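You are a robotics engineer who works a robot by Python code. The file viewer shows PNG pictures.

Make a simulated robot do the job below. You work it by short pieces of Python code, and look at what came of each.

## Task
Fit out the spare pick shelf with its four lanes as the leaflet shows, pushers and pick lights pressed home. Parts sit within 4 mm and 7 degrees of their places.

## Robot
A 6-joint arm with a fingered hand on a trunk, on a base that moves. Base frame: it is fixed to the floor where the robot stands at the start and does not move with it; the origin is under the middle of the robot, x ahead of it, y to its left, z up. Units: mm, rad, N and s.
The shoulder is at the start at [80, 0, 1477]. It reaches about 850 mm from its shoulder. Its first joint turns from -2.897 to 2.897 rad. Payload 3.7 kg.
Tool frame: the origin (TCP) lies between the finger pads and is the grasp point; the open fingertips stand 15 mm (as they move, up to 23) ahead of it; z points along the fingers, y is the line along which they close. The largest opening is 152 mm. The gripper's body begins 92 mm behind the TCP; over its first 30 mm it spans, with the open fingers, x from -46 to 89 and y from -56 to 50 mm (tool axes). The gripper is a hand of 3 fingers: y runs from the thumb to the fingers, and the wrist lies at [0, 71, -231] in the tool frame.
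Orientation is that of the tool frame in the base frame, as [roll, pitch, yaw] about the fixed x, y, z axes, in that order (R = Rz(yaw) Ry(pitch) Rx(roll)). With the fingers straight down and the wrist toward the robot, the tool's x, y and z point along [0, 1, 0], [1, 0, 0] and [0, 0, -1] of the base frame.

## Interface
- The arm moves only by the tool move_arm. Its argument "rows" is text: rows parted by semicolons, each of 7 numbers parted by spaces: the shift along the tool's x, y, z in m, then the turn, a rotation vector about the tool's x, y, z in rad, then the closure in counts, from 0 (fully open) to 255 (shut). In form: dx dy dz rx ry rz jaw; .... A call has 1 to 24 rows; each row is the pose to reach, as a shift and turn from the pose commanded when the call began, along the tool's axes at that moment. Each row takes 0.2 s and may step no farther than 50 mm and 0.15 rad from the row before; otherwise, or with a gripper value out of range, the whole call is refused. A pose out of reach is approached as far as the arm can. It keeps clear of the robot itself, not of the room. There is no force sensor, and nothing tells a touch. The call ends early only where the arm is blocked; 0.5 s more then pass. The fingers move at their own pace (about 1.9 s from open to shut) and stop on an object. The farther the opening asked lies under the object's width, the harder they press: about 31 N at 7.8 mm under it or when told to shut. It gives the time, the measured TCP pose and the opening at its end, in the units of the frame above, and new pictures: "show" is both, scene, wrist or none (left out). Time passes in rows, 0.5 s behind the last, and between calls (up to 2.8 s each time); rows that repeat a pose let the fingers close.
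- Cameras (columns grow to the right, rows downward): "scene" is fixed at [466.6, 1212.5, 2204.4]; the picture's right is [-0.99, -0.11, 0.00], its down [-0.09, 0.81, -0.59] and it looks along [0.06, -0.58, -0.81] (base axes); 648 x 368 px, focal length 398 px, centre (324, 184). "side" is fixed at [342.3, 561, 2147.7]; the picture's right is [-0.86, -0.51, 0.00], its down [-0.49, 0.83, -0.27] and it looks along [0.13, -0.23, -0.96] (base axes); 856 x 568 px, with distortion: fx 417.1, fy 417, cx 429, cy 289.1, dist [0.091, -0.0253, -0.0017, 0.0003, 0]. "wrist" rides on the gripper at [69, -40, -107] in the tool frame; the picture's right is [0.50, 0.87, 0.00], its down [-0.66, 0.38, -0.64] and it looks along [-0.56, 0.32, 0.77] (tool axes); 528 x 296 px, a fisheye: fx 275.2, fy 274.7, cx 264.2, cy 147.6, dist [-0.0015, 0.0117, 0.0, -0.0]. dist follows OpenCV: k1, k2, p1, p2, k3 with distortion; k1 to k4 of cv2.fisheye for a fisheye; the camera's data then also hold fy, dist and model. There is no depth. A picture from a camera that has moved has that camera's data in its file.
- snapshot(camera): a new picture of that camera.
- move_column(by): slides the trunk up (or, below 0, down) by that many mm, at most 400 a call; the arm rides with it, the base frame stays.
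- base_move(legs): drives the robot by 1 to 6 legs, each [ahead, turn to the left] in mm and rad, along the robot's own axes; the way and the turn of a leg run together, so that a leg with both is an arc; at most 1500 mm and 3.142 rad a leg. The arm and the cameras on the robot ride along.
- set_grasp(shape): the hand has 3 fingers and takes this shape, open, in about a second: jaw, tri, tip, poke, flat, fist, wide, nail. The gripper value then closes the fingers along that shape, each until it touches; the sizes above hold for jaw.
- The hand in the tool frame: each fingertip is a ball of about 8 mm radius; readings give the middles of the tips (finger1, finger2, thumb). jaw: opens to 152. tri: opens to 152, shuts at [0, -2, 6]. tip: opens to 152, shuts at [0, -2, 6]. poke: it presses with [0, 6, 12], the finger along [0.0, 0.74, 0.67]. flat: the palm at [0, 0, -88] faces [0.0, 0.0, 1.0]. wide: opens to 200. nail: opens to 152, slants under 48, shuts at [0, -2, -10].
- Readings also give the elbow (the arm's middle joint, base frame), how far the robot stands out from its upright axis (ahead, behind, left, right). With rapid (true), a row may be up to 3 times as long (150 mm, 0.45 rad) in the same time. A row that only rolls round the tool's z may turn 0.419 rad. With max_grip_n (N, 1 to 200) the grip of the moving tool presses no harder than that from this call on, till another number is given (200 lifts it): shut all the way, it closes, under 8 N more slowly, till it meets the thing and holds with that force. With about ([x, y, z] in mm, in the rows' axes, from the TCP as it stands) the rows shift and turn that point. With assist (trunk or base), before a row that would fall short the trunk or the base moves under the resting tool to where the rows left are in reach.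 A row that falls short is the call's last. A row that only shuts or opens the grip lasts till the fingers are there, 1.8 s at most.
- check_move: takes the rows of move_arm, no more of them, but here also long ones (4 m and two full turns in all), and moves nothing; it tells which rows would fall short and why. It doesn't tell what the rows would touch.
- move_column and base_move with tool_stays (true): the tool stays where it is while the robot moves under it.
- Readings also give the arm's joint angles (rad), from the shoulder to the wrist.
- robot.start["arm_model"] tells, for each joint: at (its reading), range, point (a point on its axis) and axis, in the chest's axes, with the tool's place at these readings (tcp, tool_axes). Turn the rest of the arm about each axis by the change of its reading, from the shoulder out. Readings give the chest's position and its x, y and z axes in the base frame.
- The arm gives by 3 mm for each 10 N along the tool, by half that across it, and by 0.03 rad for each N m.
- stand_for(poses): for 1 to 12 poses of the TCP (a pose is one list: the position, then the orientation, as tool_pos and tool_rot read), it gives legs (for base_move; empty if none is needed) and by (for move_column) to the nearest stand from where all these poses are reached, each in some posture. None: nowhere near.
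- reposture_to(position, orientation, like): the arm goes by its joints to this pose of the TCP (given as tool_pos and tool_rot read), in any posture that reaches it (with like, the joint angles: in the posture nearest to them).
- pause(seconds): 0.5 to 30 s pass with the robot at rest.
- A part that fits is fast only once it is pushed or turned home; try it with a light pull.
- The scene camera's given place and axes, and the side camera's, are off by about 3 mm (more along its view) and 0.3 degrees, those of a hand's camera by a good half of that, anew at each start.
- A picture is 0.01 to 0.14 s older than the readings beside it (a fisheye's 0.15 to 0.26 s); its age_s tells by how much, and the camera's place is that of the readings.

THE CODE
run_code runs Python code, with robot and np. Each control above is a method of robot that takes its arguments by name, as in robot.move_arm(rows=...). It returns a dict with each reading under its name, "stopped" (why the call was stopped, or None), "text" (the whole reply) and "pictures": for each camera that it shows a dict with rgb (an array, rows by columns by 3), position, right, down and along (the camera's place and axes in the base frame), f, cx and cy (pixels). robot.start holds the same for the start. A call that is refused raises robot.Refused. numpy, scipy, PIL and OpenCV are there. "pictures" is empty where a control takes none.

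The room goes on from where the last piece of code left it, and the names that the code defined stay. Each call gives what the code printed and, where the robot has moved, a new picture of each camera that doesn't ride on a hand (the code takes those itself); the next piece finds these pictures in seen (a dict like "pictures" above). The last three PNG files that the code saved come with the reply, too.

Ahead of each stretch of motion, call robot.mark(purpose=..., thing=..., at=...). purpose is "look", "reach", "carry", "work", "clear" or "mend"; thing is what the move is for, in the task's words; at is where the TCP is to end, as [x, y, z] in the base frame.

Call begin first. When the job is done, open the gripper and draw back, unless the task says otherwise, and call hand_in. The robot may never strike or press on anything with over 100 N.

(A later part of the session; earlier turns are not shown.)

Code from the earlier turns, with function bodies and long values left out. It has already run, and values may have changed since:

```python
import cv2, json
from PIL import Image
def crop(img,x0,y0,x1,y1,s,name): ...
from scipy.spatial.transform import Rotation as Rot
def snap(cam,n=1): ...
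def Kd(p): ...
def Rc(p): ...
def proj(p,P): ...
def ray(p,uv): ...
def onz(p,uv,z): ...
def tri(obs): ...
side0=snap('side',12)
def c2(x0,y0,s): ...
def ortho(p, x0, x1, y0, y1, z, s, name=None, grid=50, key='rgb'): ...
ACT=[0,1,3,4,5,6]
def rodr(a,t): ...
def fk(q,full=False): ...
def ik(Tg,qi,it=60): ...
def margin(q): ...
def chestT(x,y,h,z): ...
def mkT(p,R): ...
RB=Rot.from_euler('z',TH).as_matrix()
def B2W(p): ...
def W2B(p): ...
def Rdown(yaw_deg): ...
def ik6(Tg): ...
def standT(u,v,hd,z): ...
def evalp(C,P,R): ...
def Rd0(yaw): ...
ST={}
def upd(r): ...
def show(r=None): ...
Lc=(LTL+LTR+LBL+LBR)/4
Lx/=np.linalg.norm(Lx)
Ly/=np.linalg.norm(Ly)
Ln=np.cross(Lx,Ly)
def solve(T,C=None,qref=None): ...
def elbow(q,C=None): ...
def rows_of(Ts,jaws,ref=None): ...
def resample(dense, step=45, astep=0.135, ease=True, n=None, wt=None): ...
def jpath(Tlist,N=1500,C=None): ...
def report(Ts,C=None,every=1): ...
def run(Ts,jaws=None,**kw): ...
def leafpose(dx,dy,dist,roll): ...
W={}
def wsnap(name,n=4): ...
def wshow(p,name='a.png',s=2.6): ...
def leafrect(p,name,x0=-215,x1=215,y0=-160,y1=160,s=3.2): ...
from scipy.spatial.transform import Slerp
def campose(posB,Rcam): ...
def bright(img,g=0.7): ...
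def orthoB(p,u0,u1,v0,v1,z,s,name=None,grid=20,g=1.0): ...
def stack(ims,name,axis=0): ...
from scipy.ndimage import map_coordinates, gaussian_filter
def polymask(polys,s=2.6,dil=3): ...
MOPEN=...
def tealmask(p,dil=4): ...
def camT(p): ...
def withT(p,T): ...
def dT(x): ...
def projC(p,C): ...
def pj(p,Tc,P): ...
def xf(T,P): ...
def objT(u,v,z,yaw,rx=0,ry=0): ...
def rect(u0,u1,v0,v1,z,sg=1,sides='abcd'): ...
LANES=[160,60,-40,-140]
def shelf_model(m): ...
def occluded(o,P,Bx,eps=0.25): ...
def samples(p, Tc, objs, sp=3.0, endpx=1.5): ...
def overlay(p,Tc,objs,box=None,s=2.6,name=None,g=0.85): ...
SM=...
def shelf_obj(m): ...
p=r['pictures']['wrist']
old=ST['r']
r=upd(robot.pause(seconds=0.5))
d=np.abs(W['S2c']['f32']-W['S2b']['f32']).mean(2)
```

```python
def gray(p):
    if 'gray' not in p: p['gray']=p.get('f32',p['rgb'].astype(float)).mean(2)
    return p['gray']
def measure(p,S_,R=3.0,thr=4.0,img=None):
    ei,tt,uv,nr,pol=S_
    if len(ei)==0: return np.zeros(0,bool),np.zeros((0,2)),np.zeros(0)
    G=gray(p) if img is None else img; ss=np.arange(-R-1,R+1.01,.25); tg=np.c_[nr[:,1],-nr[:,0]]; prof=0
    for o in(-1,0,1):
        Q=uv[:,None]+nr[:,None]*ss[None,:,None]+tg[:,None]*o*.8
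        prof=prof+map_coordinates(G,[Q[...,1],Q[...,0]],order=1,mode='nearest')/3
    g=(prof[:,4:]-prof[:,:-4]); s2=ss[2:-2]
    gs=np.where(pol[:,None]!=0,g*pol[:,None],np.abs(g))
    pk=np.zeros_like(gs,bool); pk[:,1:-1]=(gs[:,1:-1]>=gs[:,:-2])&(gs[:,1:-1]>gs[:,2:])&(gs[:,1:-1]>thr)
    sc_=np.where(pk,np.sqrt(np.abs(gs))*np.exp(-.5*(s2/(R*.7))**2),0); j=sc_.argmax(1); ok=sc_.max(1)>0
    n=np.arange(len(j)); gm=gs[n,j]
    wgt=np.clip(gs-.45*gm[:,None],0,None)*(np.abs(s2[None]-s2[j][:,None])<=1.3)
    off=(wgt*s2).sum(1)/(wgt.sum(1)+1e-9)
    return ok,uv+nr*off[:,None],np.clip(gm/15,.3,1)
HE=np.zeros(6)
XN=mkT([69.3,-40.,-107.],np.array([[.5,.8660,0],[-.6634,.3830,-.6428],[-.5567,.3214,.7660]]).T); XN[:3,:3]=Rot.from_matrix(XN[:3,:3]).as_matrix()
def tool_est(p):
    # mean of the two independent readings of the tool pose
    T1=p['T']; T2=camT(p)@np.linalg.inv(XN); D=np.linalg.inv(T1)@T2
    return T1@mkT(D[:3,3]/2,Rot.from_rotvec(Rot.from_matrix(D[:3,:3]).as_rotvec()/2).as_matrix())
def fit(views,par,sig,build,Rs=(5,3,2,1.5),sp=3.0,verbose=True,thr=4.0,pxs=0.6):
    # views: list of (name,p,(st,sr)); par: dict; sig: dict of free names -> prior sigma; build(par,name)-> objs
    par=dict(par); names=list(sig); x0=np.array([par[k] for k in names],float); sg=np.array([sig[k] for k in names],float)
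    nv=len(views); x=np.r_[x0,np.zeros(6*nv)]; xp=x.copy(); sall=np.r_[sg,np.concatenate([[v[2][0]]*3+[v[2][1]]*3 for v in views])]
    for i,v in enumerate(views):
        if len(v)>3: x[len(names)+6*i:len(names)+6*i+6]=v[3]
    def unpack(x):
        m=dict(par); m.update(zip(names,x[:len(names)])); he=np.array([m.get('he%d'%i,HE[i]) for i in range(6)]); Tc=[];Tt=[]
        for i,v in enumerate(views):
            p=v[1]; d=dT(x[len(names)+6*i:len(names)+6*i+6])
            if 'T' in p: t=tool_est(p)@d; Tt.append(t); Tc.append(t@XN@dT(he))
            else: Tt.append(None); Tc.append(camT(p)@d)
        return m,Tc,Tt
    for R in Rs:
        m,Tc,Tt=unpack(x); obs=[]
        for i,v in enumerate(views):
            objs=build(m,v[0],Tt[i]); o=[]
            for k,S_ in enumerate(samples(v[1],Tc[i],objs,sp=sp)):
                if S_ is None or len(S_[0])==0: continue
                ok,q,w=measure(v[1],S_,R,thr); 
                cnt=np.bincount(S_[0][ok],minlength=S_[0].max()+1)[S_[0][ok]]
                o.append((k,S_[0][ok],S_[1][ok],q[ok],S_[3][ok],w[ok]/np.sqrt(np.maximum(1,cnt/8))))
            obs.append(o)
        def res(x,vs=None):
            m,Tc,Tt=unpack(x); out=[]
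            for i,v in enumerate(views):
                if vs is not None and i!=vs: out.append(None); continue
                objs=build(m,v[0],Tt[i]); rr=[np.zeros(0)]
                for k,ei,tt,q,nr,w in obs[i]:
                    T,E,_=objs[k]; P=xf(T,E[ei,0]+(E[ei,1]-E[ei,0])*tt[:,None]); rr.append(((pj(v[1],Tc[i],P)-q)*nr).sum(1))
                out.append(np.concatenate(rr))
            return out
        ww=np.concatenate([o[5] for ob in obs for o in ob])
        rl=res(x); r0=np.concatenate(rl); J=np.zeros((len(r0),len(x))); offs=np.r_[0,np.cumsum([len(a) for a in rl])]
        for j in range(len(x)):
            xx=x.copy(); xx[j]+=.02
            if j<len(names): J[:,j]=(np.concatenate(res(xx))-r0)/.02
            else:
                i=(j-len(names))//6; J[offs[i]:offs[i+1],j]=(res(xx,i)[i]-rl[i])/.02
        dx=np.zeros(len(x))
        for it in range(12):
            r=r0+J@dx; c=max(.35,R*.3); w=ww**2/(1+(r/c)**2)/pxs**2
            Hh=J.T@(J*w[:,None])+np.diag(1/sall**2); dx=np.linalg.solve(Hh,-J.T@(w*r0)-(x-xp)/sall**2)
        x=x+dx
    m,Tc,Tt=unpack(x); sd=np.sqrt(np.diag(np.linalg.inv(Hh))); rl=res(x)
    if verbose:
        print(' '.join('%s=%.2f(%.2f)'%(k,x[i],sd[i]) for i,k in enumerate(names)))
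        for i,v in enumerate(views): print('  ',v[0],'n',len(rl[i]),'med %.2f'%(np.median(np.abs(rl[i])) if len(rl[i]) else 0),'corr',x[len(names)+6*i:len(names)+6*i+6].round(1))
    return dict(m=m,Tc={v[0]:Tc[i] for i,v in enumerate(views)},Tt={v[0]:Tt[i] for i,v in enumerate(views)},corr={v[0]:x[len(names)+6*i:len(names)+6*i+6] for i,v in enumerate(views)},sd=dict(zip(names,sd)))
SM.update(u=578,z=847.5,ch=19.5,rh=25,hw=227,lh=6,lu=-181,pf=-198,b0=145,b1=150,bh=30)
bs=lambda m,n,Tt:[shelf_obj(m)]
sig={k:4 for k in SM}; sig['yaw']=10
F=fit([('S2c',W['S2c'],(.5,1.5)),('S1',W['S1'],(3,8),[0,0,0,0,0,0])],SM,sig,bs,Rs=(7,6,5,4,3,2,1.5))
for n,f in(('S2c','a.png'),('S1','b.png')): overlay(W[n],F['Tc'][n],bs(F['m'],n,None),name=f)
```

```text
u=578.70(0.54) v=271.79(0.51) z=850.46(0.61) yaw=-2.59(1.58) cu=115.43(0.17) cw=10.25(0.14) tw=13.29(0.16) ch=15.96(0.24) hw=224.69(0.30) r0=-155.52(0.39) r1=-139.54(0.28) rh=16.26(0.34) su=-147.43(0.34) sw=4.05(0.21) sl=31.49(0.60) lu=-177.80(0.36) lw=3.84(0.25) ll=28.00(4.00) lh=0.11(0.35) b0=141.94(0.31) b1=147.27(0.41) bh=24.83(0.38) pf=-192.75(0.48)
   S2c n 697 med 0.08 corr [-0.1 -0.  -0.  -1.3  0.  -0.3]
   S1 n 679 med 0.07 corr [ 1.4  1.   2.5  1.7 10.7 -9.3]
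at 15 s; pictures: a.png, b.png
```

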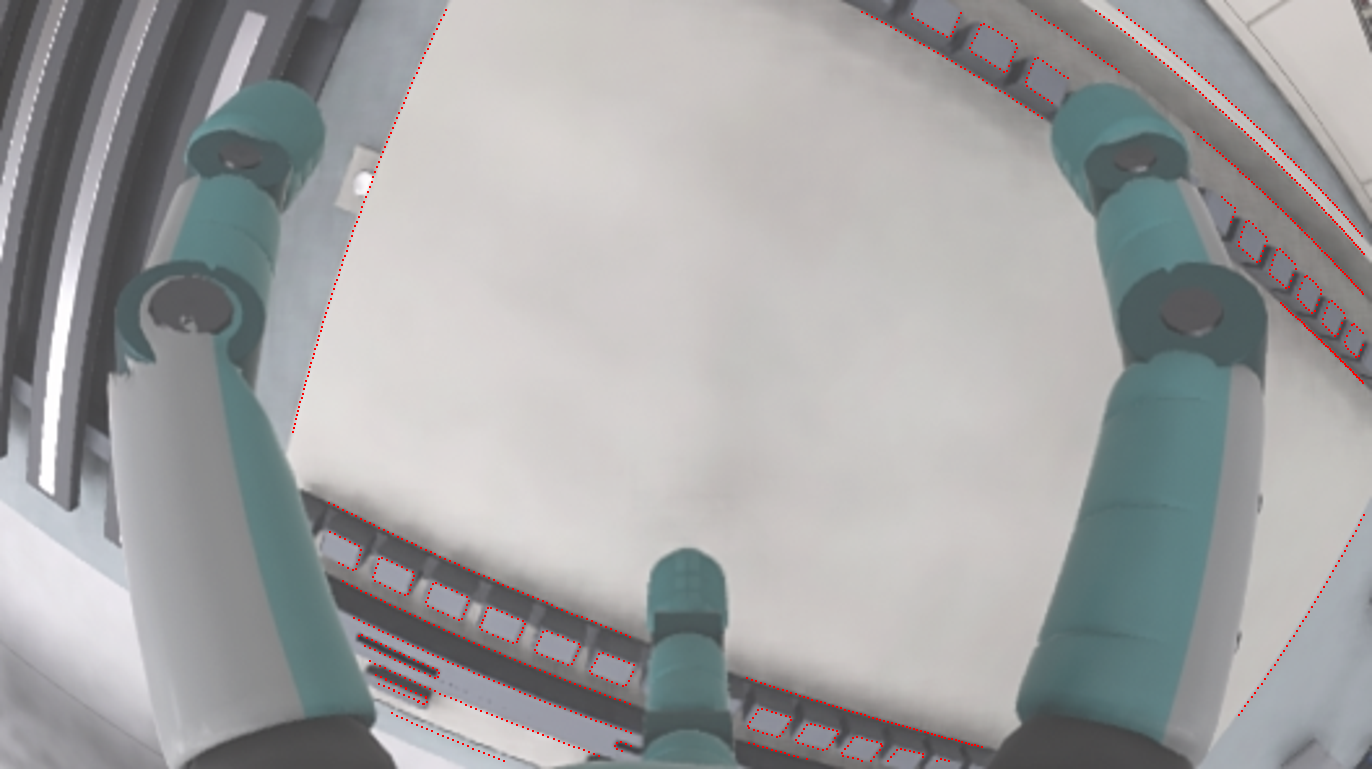

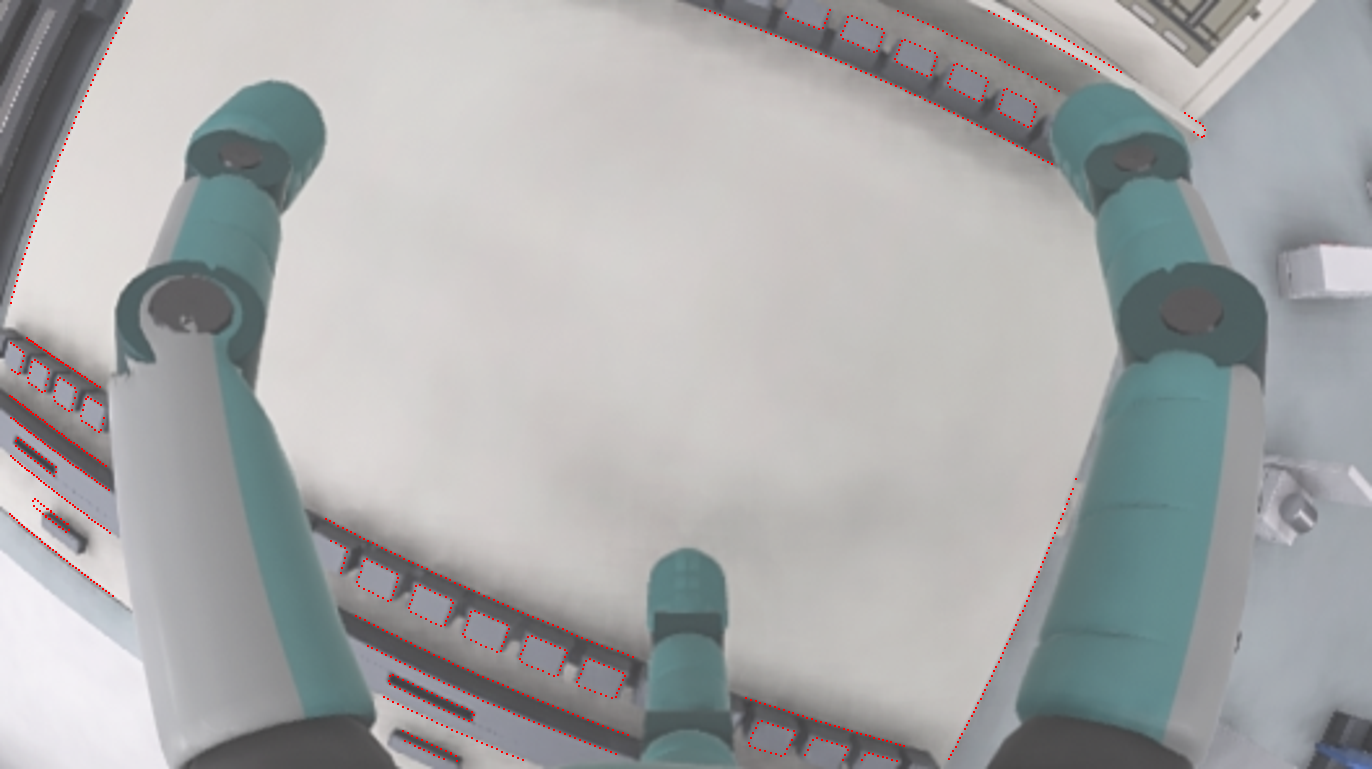

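```python
def shelf_model(m):
    E=[];Bx=[]
    for sg in(-1,1):
        u0=sg*m['cu']-m['cw']/2;u1=u0+m['cw']
        for k in range(20):
            v=-190+20*k
            E+=rect(u0,u1,v-m['tw']/2,v+m['tw']/2,m['ch'],1,'cd')
            E+=rect(u0,u1,v-m['tw']/2,v+m['tw']/2,m['ch'],0,'ab')
            Bx.append([(u0,v-m['tw']/2-.7,0),(u1,v+m['tw']/2+.7,m['ch']-1.5)]); Bx.append([(u0,v-m['tw']/2,0),(u1,v+m['tw']/2,m['ch'])])
        Bx.append([(u0,-214,0),(u1,214,3)])
        E.append([(u1,-205,0),(u1,205,0),(1,0,0)]); E.append([(u0,-205,0),(u0,205,0),(-1,0,0)])
    hw=m['hw']; lz=m['lz']
    E+=rect(m['r0'],m['r1'],-hw,hw,m['rh'],0,'ab'); Bx.append([(m['r0'],-hw,lz),(m['r1'],hw,m['rh'])])
    E.append([(m['r1'],-hw,0),(m['r1'],hw,0),(1,0,0)]); 
    for v in LANES:
        E+=rect(m['su']-m['sw']/2,m['su']+m['sw']/2,v-m['sl']/2,v+m['sl']/2,m['rh'],-1)
        a,b,c,d=m['lu']-m['lw']/2,m['lu']+m['lw']/2,v-m['ll']/2,v+m['ll']/2
        E+=rect(a,b,c,d,m['lt'],0)+rect(a,b,c,d,lz,-1); Bx.append([(a,c,lz),(b,d,m['lt'])])
    E+=rect(m['b0'],m['b1'],-hw,hw,m['bh'],1); Bx.append([(m['b0'],-hw,0),(m['b1'],hw,m['bh'])])
    E.append([(m['b0'],-hw,0),(m['b0'],hw,0),(-1,0,0)])
    E+=rect(m['r1'],m['b0'],-hw,hw,0,1,'cd'); Bx.append([(m['r0'],-hw,-16),(m['b1'],hw,0)])
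    E+=rect(m['pf'],m['r0'],-hw,hw,lz,1,'acd')
    return np.array(E,float),np.array(Bx,float)
SM=dict(F['m']); SM.pop('lh'); SM.update(lz=-11,lt=-3.5,lu=-185,lw=6,ll=28,pf=-201)
sig={k:3 for k in SM}; sig['yaw']=10
F=fit([('S2c',W['S2c'],(.5,1.5)),('S1',W['S1'],(3,8),F['corr']['S1']),('S2',W['S2'],(3,8)),('via',W['via'],(3,8))],SM,sig,bs,Rs=(5,4,3,2,1.5))
stack([overlay(W['S2c'],F['Tc']['S2c'],bs(F['m'],n,None),box=(115,200,260,296),s=5),overlay(W['S1'],F['Tc']['S1'],bs(F['m'],n,None),box=(115,200,260,296),s=5)],'a.png',1)
stack([overlay(W['S1'],F['Tc']['S1'],bs(F['m'],n,None),box=(0,120,70,240),s=7),overlay(W['via'],F['Tc']['via'],bs(F['m'],n,None),box=(0,176,70,296),s=7)],'b.png',1)
crop(bright(W['S2c']['rgb'],.6),0,0,140,220,5,'c.png')
```

```text
u=578.70(0.52) v=271.81(0.49) z=850.83(0.54) yaw=-2.64(1.50) cu=115.34(0.12) cw=10.26(0.12) tw=13.11(0.12) ch=15.84(0.18) hw=224.41(0.21) r0=-155.29(0.29) r1=-139.34(0.22) rh=16.23(0.25) su=-147.23(0.27) sw=4.00(0.18) sl=31.46(0.45) lu=-188.78(0.48) lw=6.97(0.26) ll=29.15(0.61) b0=141.81(0.23) b1=147.13(0.30) bh=24.71(0.30) pf=-203.74(0.55) lz=-15.37(0.56) lt=-8.65(0.54)
   S2c n 714 med 0.08 corr [-0.  -0.  -0.1 -1.5 -0.5 -0.3]
   S1 n 659 med 0.06 corr [ 1.1  0.9  2.3  2.5 12.8 -9.2]
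   S2 n 725 med 0.08 corr [ 0.4  1.4  0.4 -9.6 -4.9  3.7]
   via n 112 med 0.11 corr [-0.1 -0.9  1.1  2.1  0.7 -2.1]
at 15 s; pictures: a.png, b.png, c.png
```

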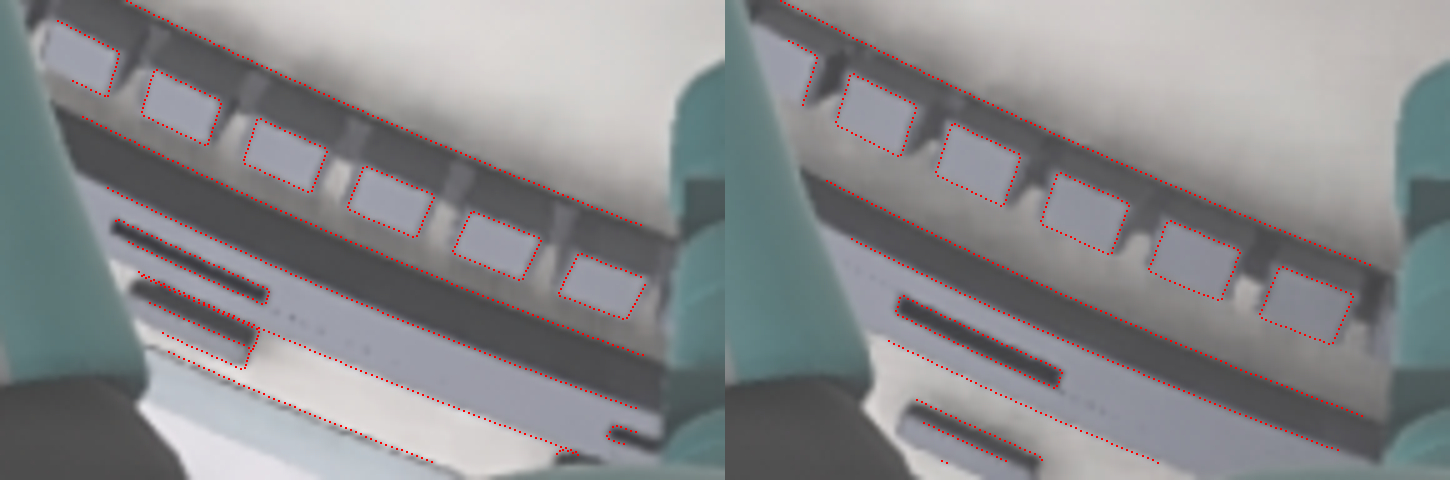

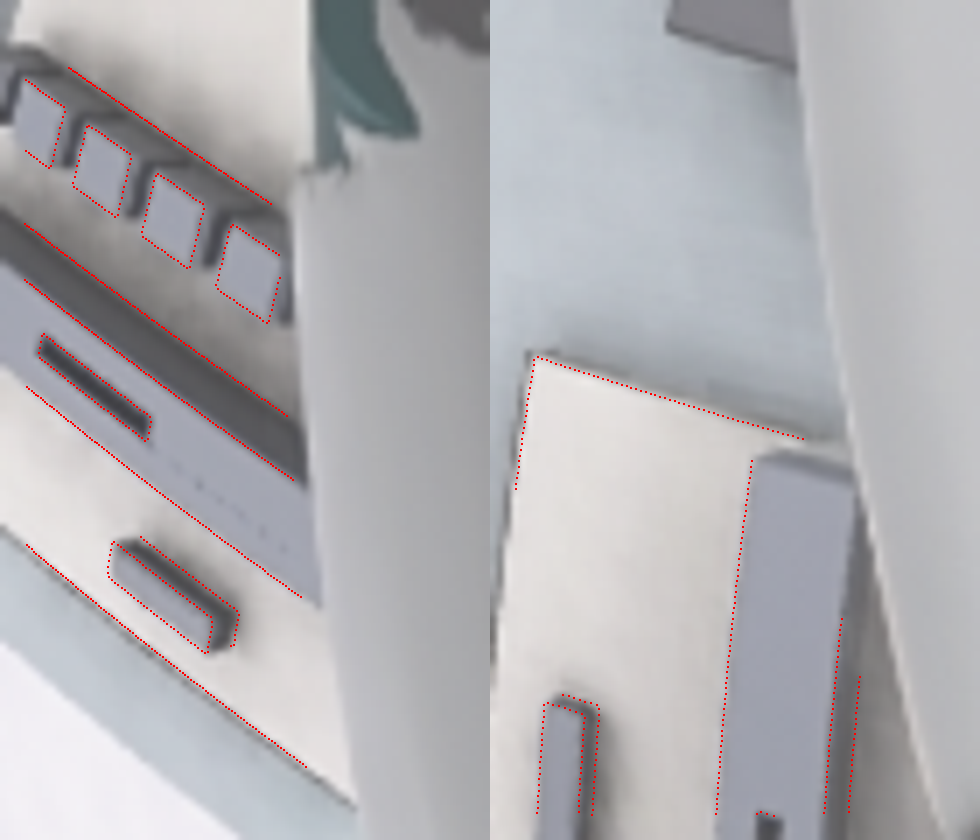

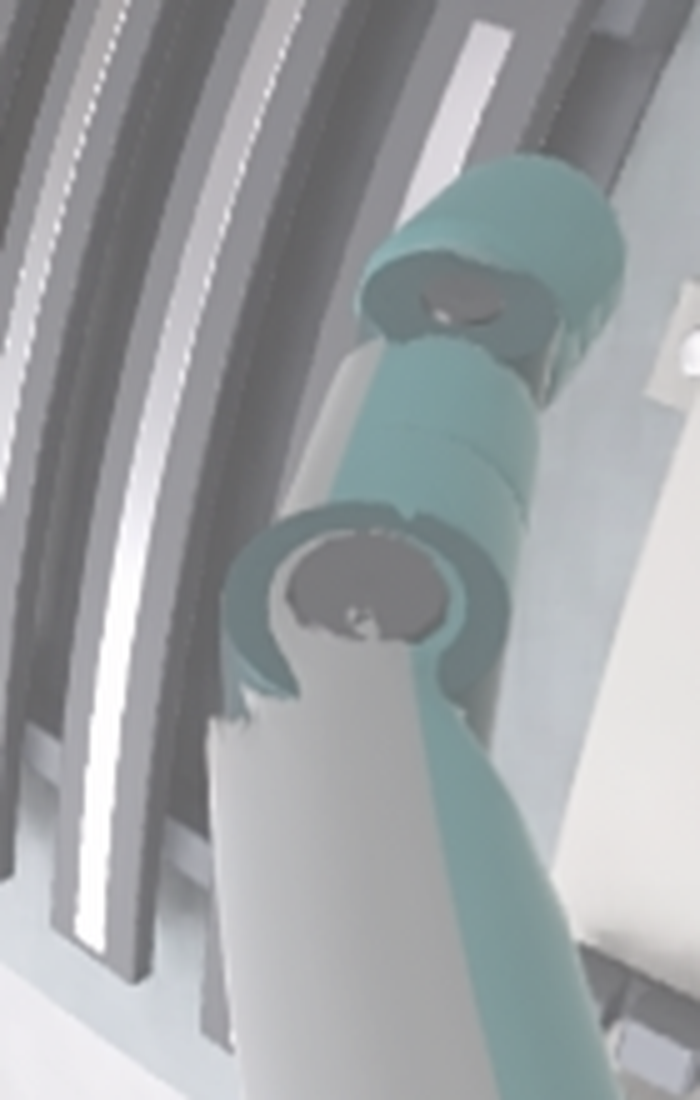

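```python
SM=dict(F['m']); CORR=dict(F['corr'])
def track_model(m):
    L=m['tL']/2;w=m['tW']/2;h=m['tH']
    E=rect(-L,L,-w,w,0,0)+rect(-L,L,-w,w,-h,0)+rect(m['ts0'],m['ts1'],-m['tsw']/2,m['tsw']/2,m['tsh'],1)
    a,b,c=m['tu']-m['tuw']/2,m['tu']+m['tuw']/2,m['tul']/2
    E+=rect(a,b,-c,c,m['tuh'],1)
    return np.array(E,float),np.array([[(-L,-w,-h),(L,w,0)],[(a,-c,0),(b,c,m['tuh'])]],float)
TM=dict(tL=276,tW=30,tH=6,ts0=-135,ts1=88,tsw=10,tsh=.4,tu=107,tuw=7,tul=11,tuh=6,tz=851)
for i in range(4): TM.update({'k%du'%i:526,'k%dv'%i:563+54*i,'k%dy'%i:0})
def track_obj(m,i): return (objT(m['k%du'%i],m['k%dv'%i],m.get('k%dz'%i,m['tz']),m['k%dy'%i],m.get('k%drx'%i,0),m.get('k%dry'%i,0)),*track_model(m))
bt=lambda m,n,Tt:[shelf_obj(m)]+[track_obj(m,i) for i in range(4)]
M={**SM,**TM}
for n,f in(('S2c','a.png'),('via','b.png')): overlay(W[n],F['Tc'][n],bt(M,n,None),name=f)
```

```text
at 15 s; pictures: a.png, b.png
```

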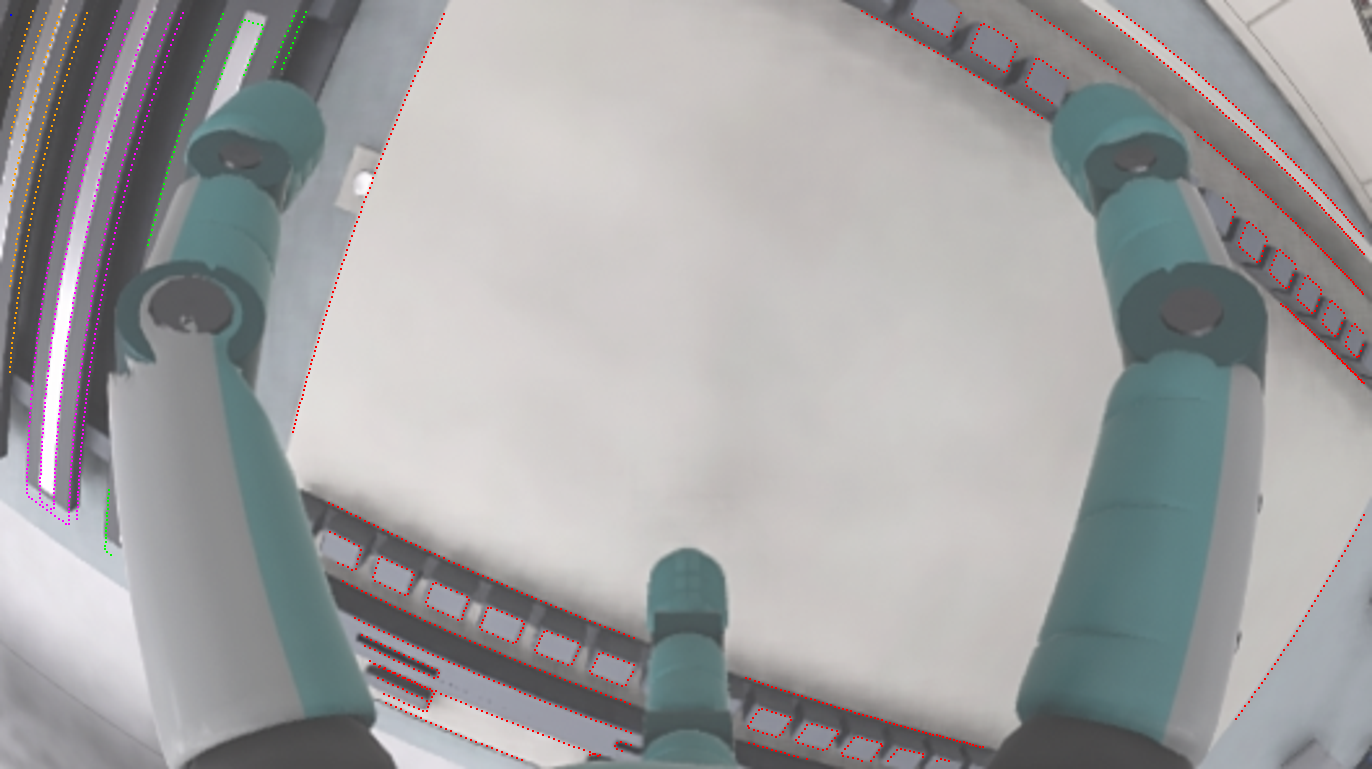

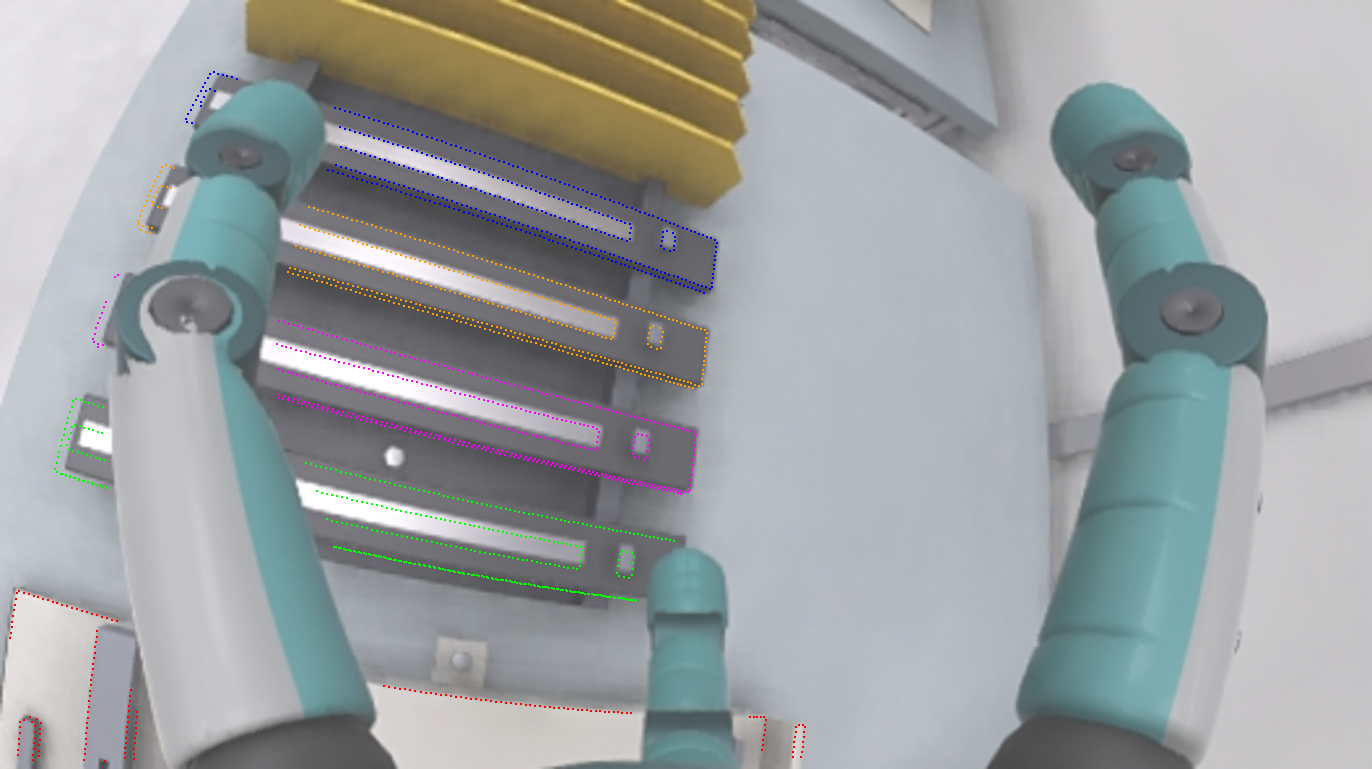

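```python
M.update(tL=276,tz=849,ts0=-135,ts1=87,tu=106)
for i in range(4): M['k%du'%i]=528.5; M['k%dv'%i]=563.5+54*i
sig={k:3 for k in TM}; sig.update({k:1 for k in('u','v','z')}); sig['yaw']=2; sig['tsh']=.3
Fs=fit([('side',side0,(4,6))],M,{'yaw':.01},bs,Rs=(3,2,1.5),sp=2)
V=[('S2c',W['S2c'],(.5,1.5)),('S1',W['S1'],(3,8),CORR['S1']),('S2',W['S2'],(3,8),CORR['S2']),('via',W['via'],(3,8),CORR['via']),('side',side0,(4,6),Fs['corr']['side'])]
F=fit(V,M,sig,bt,Rs=(4,3,2,1.5),thr=3)
overlay(W['via'],F['Tc']['via'],bt(F['m'],n,None),name='a.png'); overlay(side0,F['Tc']['side'],bt(F['m'],n,None),box=(280,160,520,420),s=5,name='b.png');
```

```text
yaw=-2.64(0.01)
   side n 751 med 0.14 corr [ 1.9  1.9 -1.4 -1.9  0.7  0.5]
tL=276.62(0.47) tW=30.83(0.14) tH=0.04(0.14) ts0=-134.82(0.50) ts1=87.80(0.29) tsw=9.97(0.13) tsh=0.44(0.13) tu=104.77(0.47) tuw=7.23(0.46) tul=11.24(0.57) tuh=8.71(0.78) tz=847.23(0.51) k0u=529.28(0.51) k0v=565.44(0.46) k0y=-1.71(1.50) k1u=529.40(0.52) k1v=619.45(0.49) k1y=-2.88(1.51) k2u=529.55(0.56) k2v=673.26(0.52) k2y=-0.77(1.80) k3u=529.69(0.60) k3v=727.23(0.59) k3y=-0.18(2.00) u=578.81(0.44) v=271.63(0.42) z=850.88(0.43) yaw=-1.79(1.01)
   S2c n 1264 med 0.09 corr [-0.1  0.1 -0.2 -1.2 -0.2 -1.4]
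   S1 n 718 med 0.09 corr [ 1.3  1.2  2.2  3.9 13.5 -9.3]
   S2 n 1268 med 0.09 corr [ 0.4  1.6  0.3 -8.7 -4.2  2.7]
   via n 1429 med 0.14 corr [-0.2 -0.5  0.9  2.4  0.3 -0.7]
   side n 1180 med 0.18 corr [ 2.9  2.2 -1.5 -1.5  0.3 -1.6]
at 15 s; pictures: a.png, b.png
```

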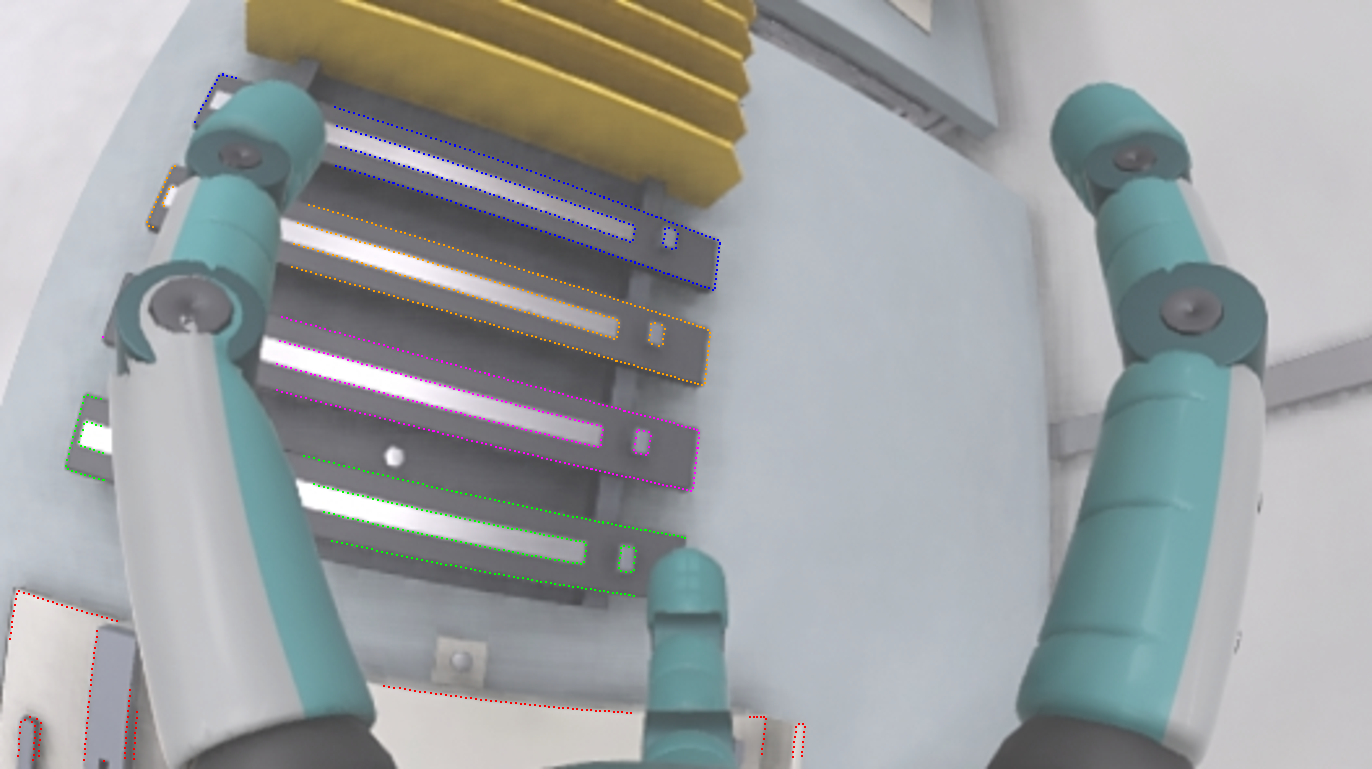

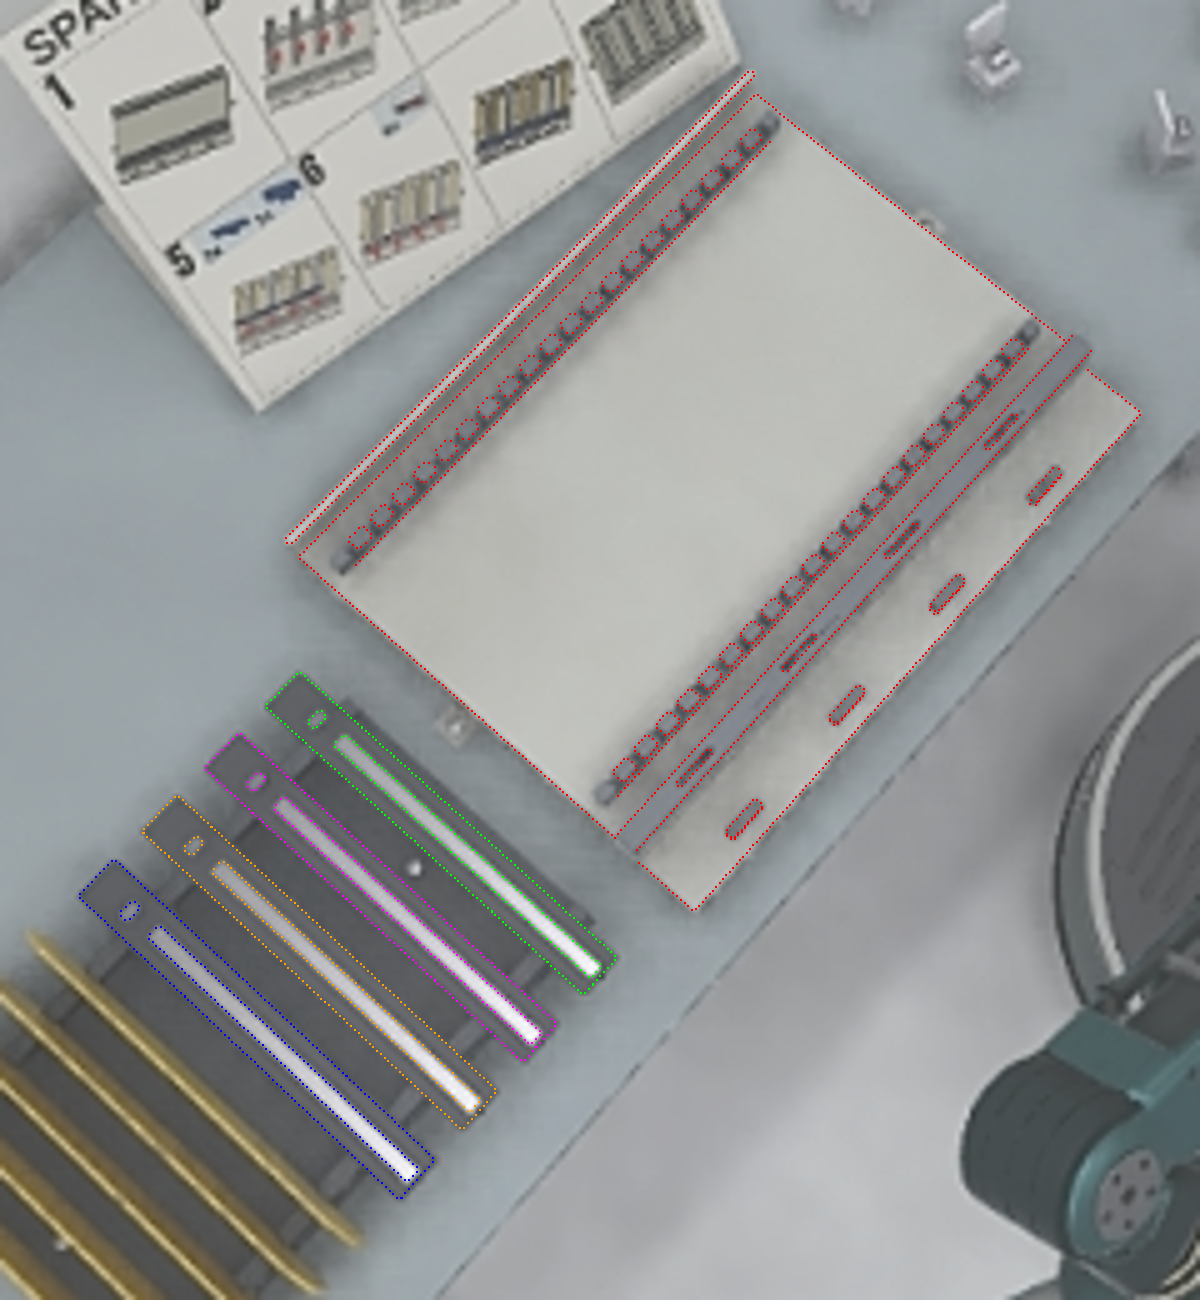

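```python
M=dict(F['m']); M['tH']=5; CORR.update(F['corr']); TCside=F['Tc']['side']; side1=withT(side0,TCside)
pT=withT(W['S1'],XN)
def onplane(p,uv,n,d):
    D=ray(p,uv); t=(d-p['position']@n)/(D@n); return p['position']+D*t[:,None]
w26=c2(0,0,2.6)
for nm,uv,x in(('distal joint',(240,155),9),('mid joint',(190,305),11),('tip top',(272,80),0),('inner tip',(327,135),0),('outer distal',(186,160),6),('outer mid',(114,320),8),('prox end outer',(160,760),10),('prox end inner',(375,715),0)):
    print(nm,onplane(pT,[w26(*uv)],np.array([1.,0,0]),x).round(1))
print(proj(pT,ST['r']['fingertips'])*2.6)
im=np.array(Image.fromarray(W['S1']['rgb']).resize((528*3,296*3),Image.BICUBIC))
for t in ST['r']['fingertips']:
    t=np.array(t); d=t-XN[:3,3]; d/=np.linalg.norm(d); a=np.cross(d,[0,0,1]); a/=np.linalg.norm(a); b=np.cross(d,a)
    for uv in proj(pT,[t+8*(np.cos(k)*a+np.sin(k)*b) for k in np.linspace(0,6.28,40)]): cv2.circle(im,tuple(((uv+.5)*3-.5).round().astype(int)),1,(255,0,0),-1)
Image.fromarray(im).save('a.png')
```

```text
distal joint [[  9.  -82.6 -16.6]]
mid joint [[ 11.  -69.9 -50.9]]
tip top [[  0.  -99.8  27.6]]
inner tip [[  0.  -79.7  15.3]]
outer distal [[  6.  -90.8 -19.2]]
outer mid [[  8.  -77.9 -55.2]]
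prox end outer [[ 10.  -50.9 -95.7]]
prox end inner [[  0.  -34.8 -82. ]]
[[1091.40424053  139.86059082]
 [ 684.3038954   578.3656784 ]
 [ 285.19355068  144.47601765]]
at 15 s; pictures: a.png
```

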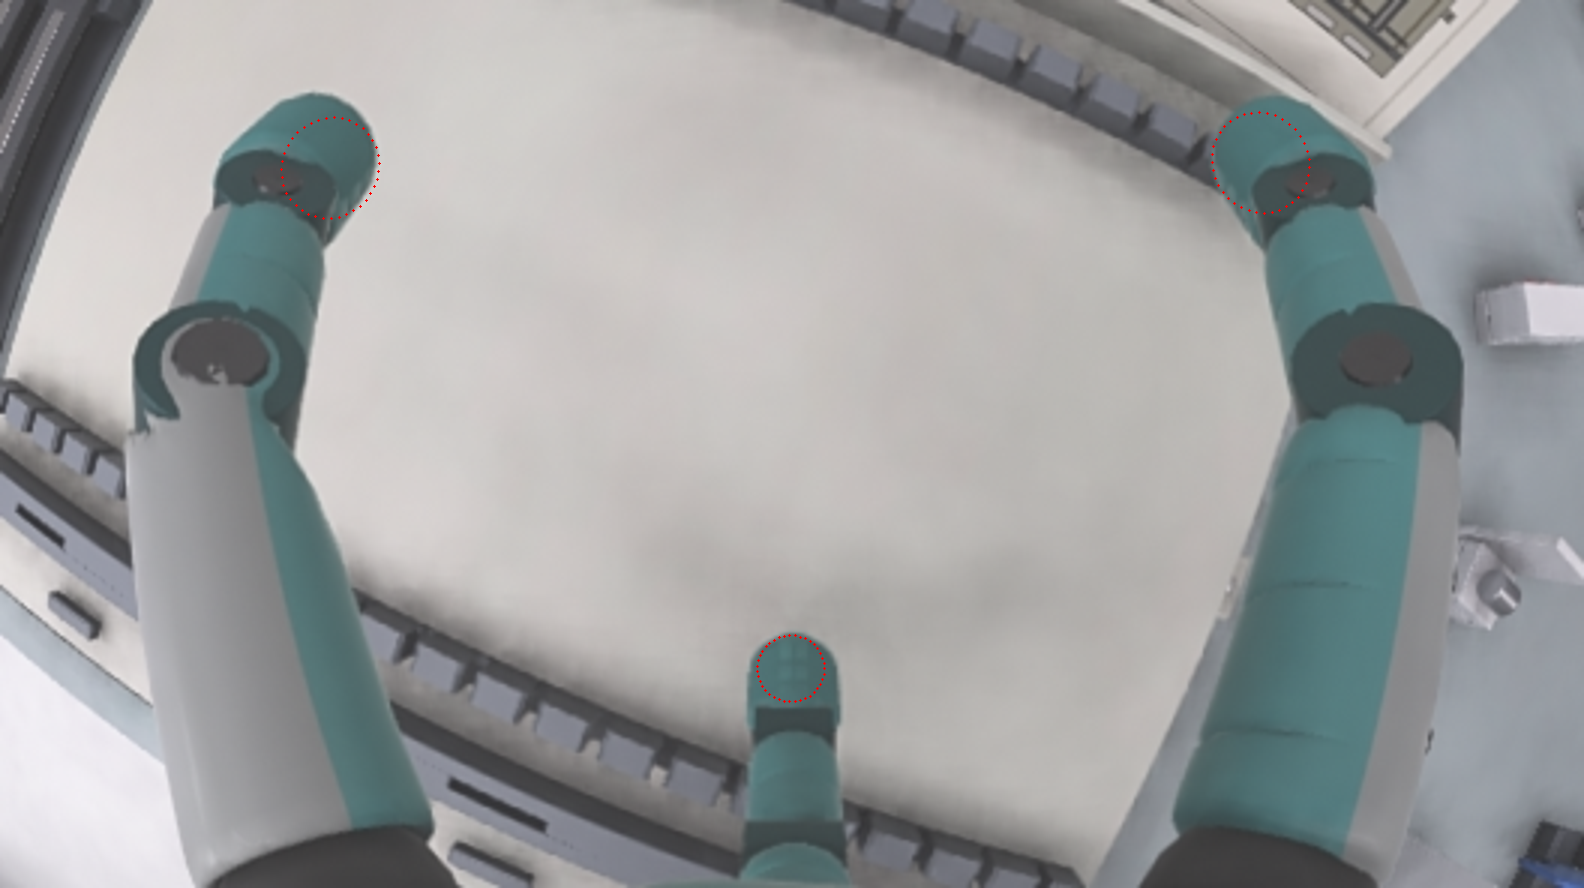

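```python
OBS={'bench':[(342,-330,800),(1010,940,831)],'deck':[(423,47,831),(726,497,851)],'front':[(423,47,831),(469,497,867.5)],'backcomb':[(688,55,831),(700,488,867)],'back':[(720,47,831),(726,497,876)],
 'ledge':[(375,47,831),(423,497,843)],'tracks':[(390,548,831),(669,744,849)],'trackstuds':[(629,555,831),(640,735,857)],'divs':[(390,772,831),(672,920,900)],'right':[(370,-310,831),(980,-40,890)]}
def jaw_r(j): return 84-76*j/255
def hand_pts(j):
    r=jaw_r(j); zt=6+8*np.sin(np.pi*np.clip((84-r)/76,0,1)); P=[]
    for a in np.radians([30,150,270]):
        d=np.array([np.cos(a),np.sin(a),0])
        P+=[(*(d*(r+1)+[0,0,zt]),9),(*(d*(r+1)+[0,0,zt-22]),10),(*(d*(.45*r+36)+[0,0,-48]),12)]
    P+=[(69,-40,-112,22),(0,0,-125,55),(0,40,-190,55),(0,71,-231,60)]
    return np.array(P)
def clearance(T,j,held=None,skip=()):
    H=hand_pts(j)
    if held is not None: H=np.r_[H,held]
    Pw=xf(T,H[:,:3]); P=W2B(Pw); best=(1e9,'')
    for k,(lo,hi) in OBS.items():
        if k in skip: continue
        d=(np.linalg.norm(np.maximum(0,np.maximum(np.array(lo)-P,P-np.array(hi))),axis=1)-H[:,3]).min()
        if d<best[0]: best=(d,k)
    q=Pw-Lc; l=np.c_[np.maximum(0,np.abs(q@Lx)-210),np.maximum(0,np.abs(q@Ly)-153),np.minimum(0,q@Ln)]
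    d=(np.linalg.norm(l,axis=1)-H[:,3]).min()
    if d<best[0]: best=(d,'leaflet')
    return best
def resample(dense,step=45,astep=.135,wt=None,land=(.55,.2,.03),start=(.55,)):
    P=np.array([T[:3,3] for T in dense]); R=Rot.from_matrix(np.array([T[:3,:3] for T in dense]))
    d=np.maximum(np.linalg.norm(np.diff(P,axis=0),axis=1)/step,(R[:-1].inv()*R[1:]).magnitude()/astep)
    if wt is not None: d=d*wt
    s=np.r_[0,np.cumsum(d)+1e-9*np.arange(1,len(d)+1)]; L=s[-1]
    m=max(0,int(np.ceil(L-sum(land)-sum(start)))); w=np.r_[start,np.ones(m),land]
    ss=np.cumsum(w)/w.sum()*L
    idx=np.clip(np.searchsorted(s,ss-1e-9),0,len(dense)-1); idx[-1]=len(dense)-1
    return idx
def cpath(Tlist,rad=25,N=1200,T0=None,speeds=None,**kw):
    # straight pieces with rounded corners; the turn is spread by the waypoints' orientations
    Ts=[ST['cmd'] if T0 is None else T0]+list(Tlist); P=np.array([T[:3,3] for T in Ts]); R=Rot.from_matrix(np.array([T[:3,:3] for T in Ts]))
    L=np.maximum(np.linalg.norm(np.diff(P,axis=0),axis=1),(R[:-1].inv()*R[1:]).magnitude()*200)+1e-6; s=np.r_[0,np.cumsum(L)]
    ss=np.linspace(0,s[-1],N); pos=np.c_[[np.interp(ss,s,P[:,i]) for i in range(3)]].T
    for i in range(1,len(P)-1):
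        r_=min(rad if np.isscalar(rad) else rad[i-1],L[i-1]*.5,L[i]*.5)
        if r_<=0: continue
        k=(ss>s[i]-r_)&(ss<s[i]+r_); t=((ss[k]-s[i]+r_)/(2*r_))[:,None]
        a=P[i]+(P[i-1]-P[i])*r_/L[i-1]; b=P[i]+(P[i+1]-P[i])*r_/L[i]; pos[k]=(1-t)**2*a+2*t*(1-t)*P[i]+t*t*b
    Rs=Slerp(s,R)(np.clip(ss,0,s[-1])).as_matrix(); dense=[mkT(p,r) for p,r in zip(pos,Rs)]; dense[-1]=Ts[-1]
    wt=None
    if speeds is not None:
        seg=np.clip(np.searchsorted(s,(ss[1:]+ss[:-1])/2)-1,0,len(L)-1); wt=45/np.array(speeds,float)[seg]
    return [dense[i] for i in resample(dense,wt=wt,**kw)]
def check(Ts,jaws,held=None,skip=(),C=None,verbose=False):
    if np.isscalar(jaws): jaws=[jaws]*len(Ts)
    q=ST['q']; mm=9; cl=(1e9,''); dq=0
    for i,(T,j) in enumerate(zip(Ts,jaws)):
        q2=solve(T,C,q)
        if q2 is None: print('row',i,'unreachable'); mm=-9; continue
        c=clearance(T,j,held,skip)
        if verbose: print(i,W2B(T[:3,3]).round(1),int(j),q2[ACT].round(2),'m %.2f'%margin(q2),'%.0f %s'%c)
        if c[0]<cl[0]: cl=(c[0],c[1]+'@%d'%i)
        mm=min(mm,margin(q2)); dq=max(dq,np.abs(q2-q).max()); q=q2
    print('rows',len(Ts),'margin %.2f'%mm,'dq %.2f'%dq,'clear %.0f %s'%cl); return mm,cl[0]
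def ramp(n,a,b,k=None,k0=0):
    k=k or n; return [a+(b-a)*min(1,max(0,(i+1-k0))/k) for i in range(n)]
def poseB(u,v,z,yaw=-90,mr=0): return mkT(B2W([u,v,z]),Rdown(yaw+np.degrees(mr/1000)))
JT=161
TG=poseB(M['k0u'],M['k0v']-7.7,900,mr=M['k0y'])
Tm=mkT(B2W([545,510,935]),Slerp([0,1],Rot.from_matrix([ST['cmd'][:3,:3],TG[:3,:3]]))(0.75).as_matrix())
P=cpath([Tm,TG],rad=40); J=ramp(len(P),0,JT,6); mm,cl=check(P,J,verbose=True)
assert mm>0.03 and cl>15
robot.mark(purpose='reach',thing='track 1',at=B2W([M['k0u'],M['k0v']-7.7,857]).round().tolist())
run(P,J); show(); wshow(wsnap('G1',6),'a.png')
```

```text
0 [578.4 412.3 932.8] 26 [ 0.44 -0.16  1.86  0.68 -1.03  1.82] m 0.70 36 deck
1 [564.5 453.  933.7] 53 [ 0.29 -0.06  1.81  0.56 -1.09  2.05] m 0.75 44 deck
2 [550.6 493.7 933.7] 80 [ 0.18  0.06  1.72  0.5  -1.16  2.21] m 0.79 44 front
3 [537.9 531.7 919.1] 107 [ 0.1   0.17  1.54  0.48 -1.16  2.29] m 0.71 34 front
4 [531.8 550.  905.7] 134 [ 0.06  0.23  1.41  0.49 -1.12  2.31] m 0.69 34 tracks
5 [529.6 556.8 900.7] 161 [ 0.05  0.25  1.36  0.49 -1.1   2.31] m 0.69 29 tracks
6 [529.3 557.7 900. ] 161 [ 0.05  0.26  1.35  0.49 -1.1   2.31] m 0.69 29 tracks
rows 7 margin 0.69 dq 0.23 clear 29 tracks@6
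t 16.4 at [529.6 557.5 900. ] meas-cmd [ 0.4 -0.2  0. ] [-4.  0. -2.] open 59.3 chest 1476.5
t 16.4 stopped None tcpB [529.6 557.5 900. ] rot [3.138, 0.0, -0.194] open 59.3 q [0.047, 0.26, 0.0, 1.346, 0.492, -1.098, 2.314]
  tips [[32.0, 18.3, 5.7], [-31.6, 19.6, 7.5], [-0.2, -40.0, 7.4]] base [229.  134.6] 51.6 chest z 1476.5
at 16 s; pictures: scene, side, a.png
```

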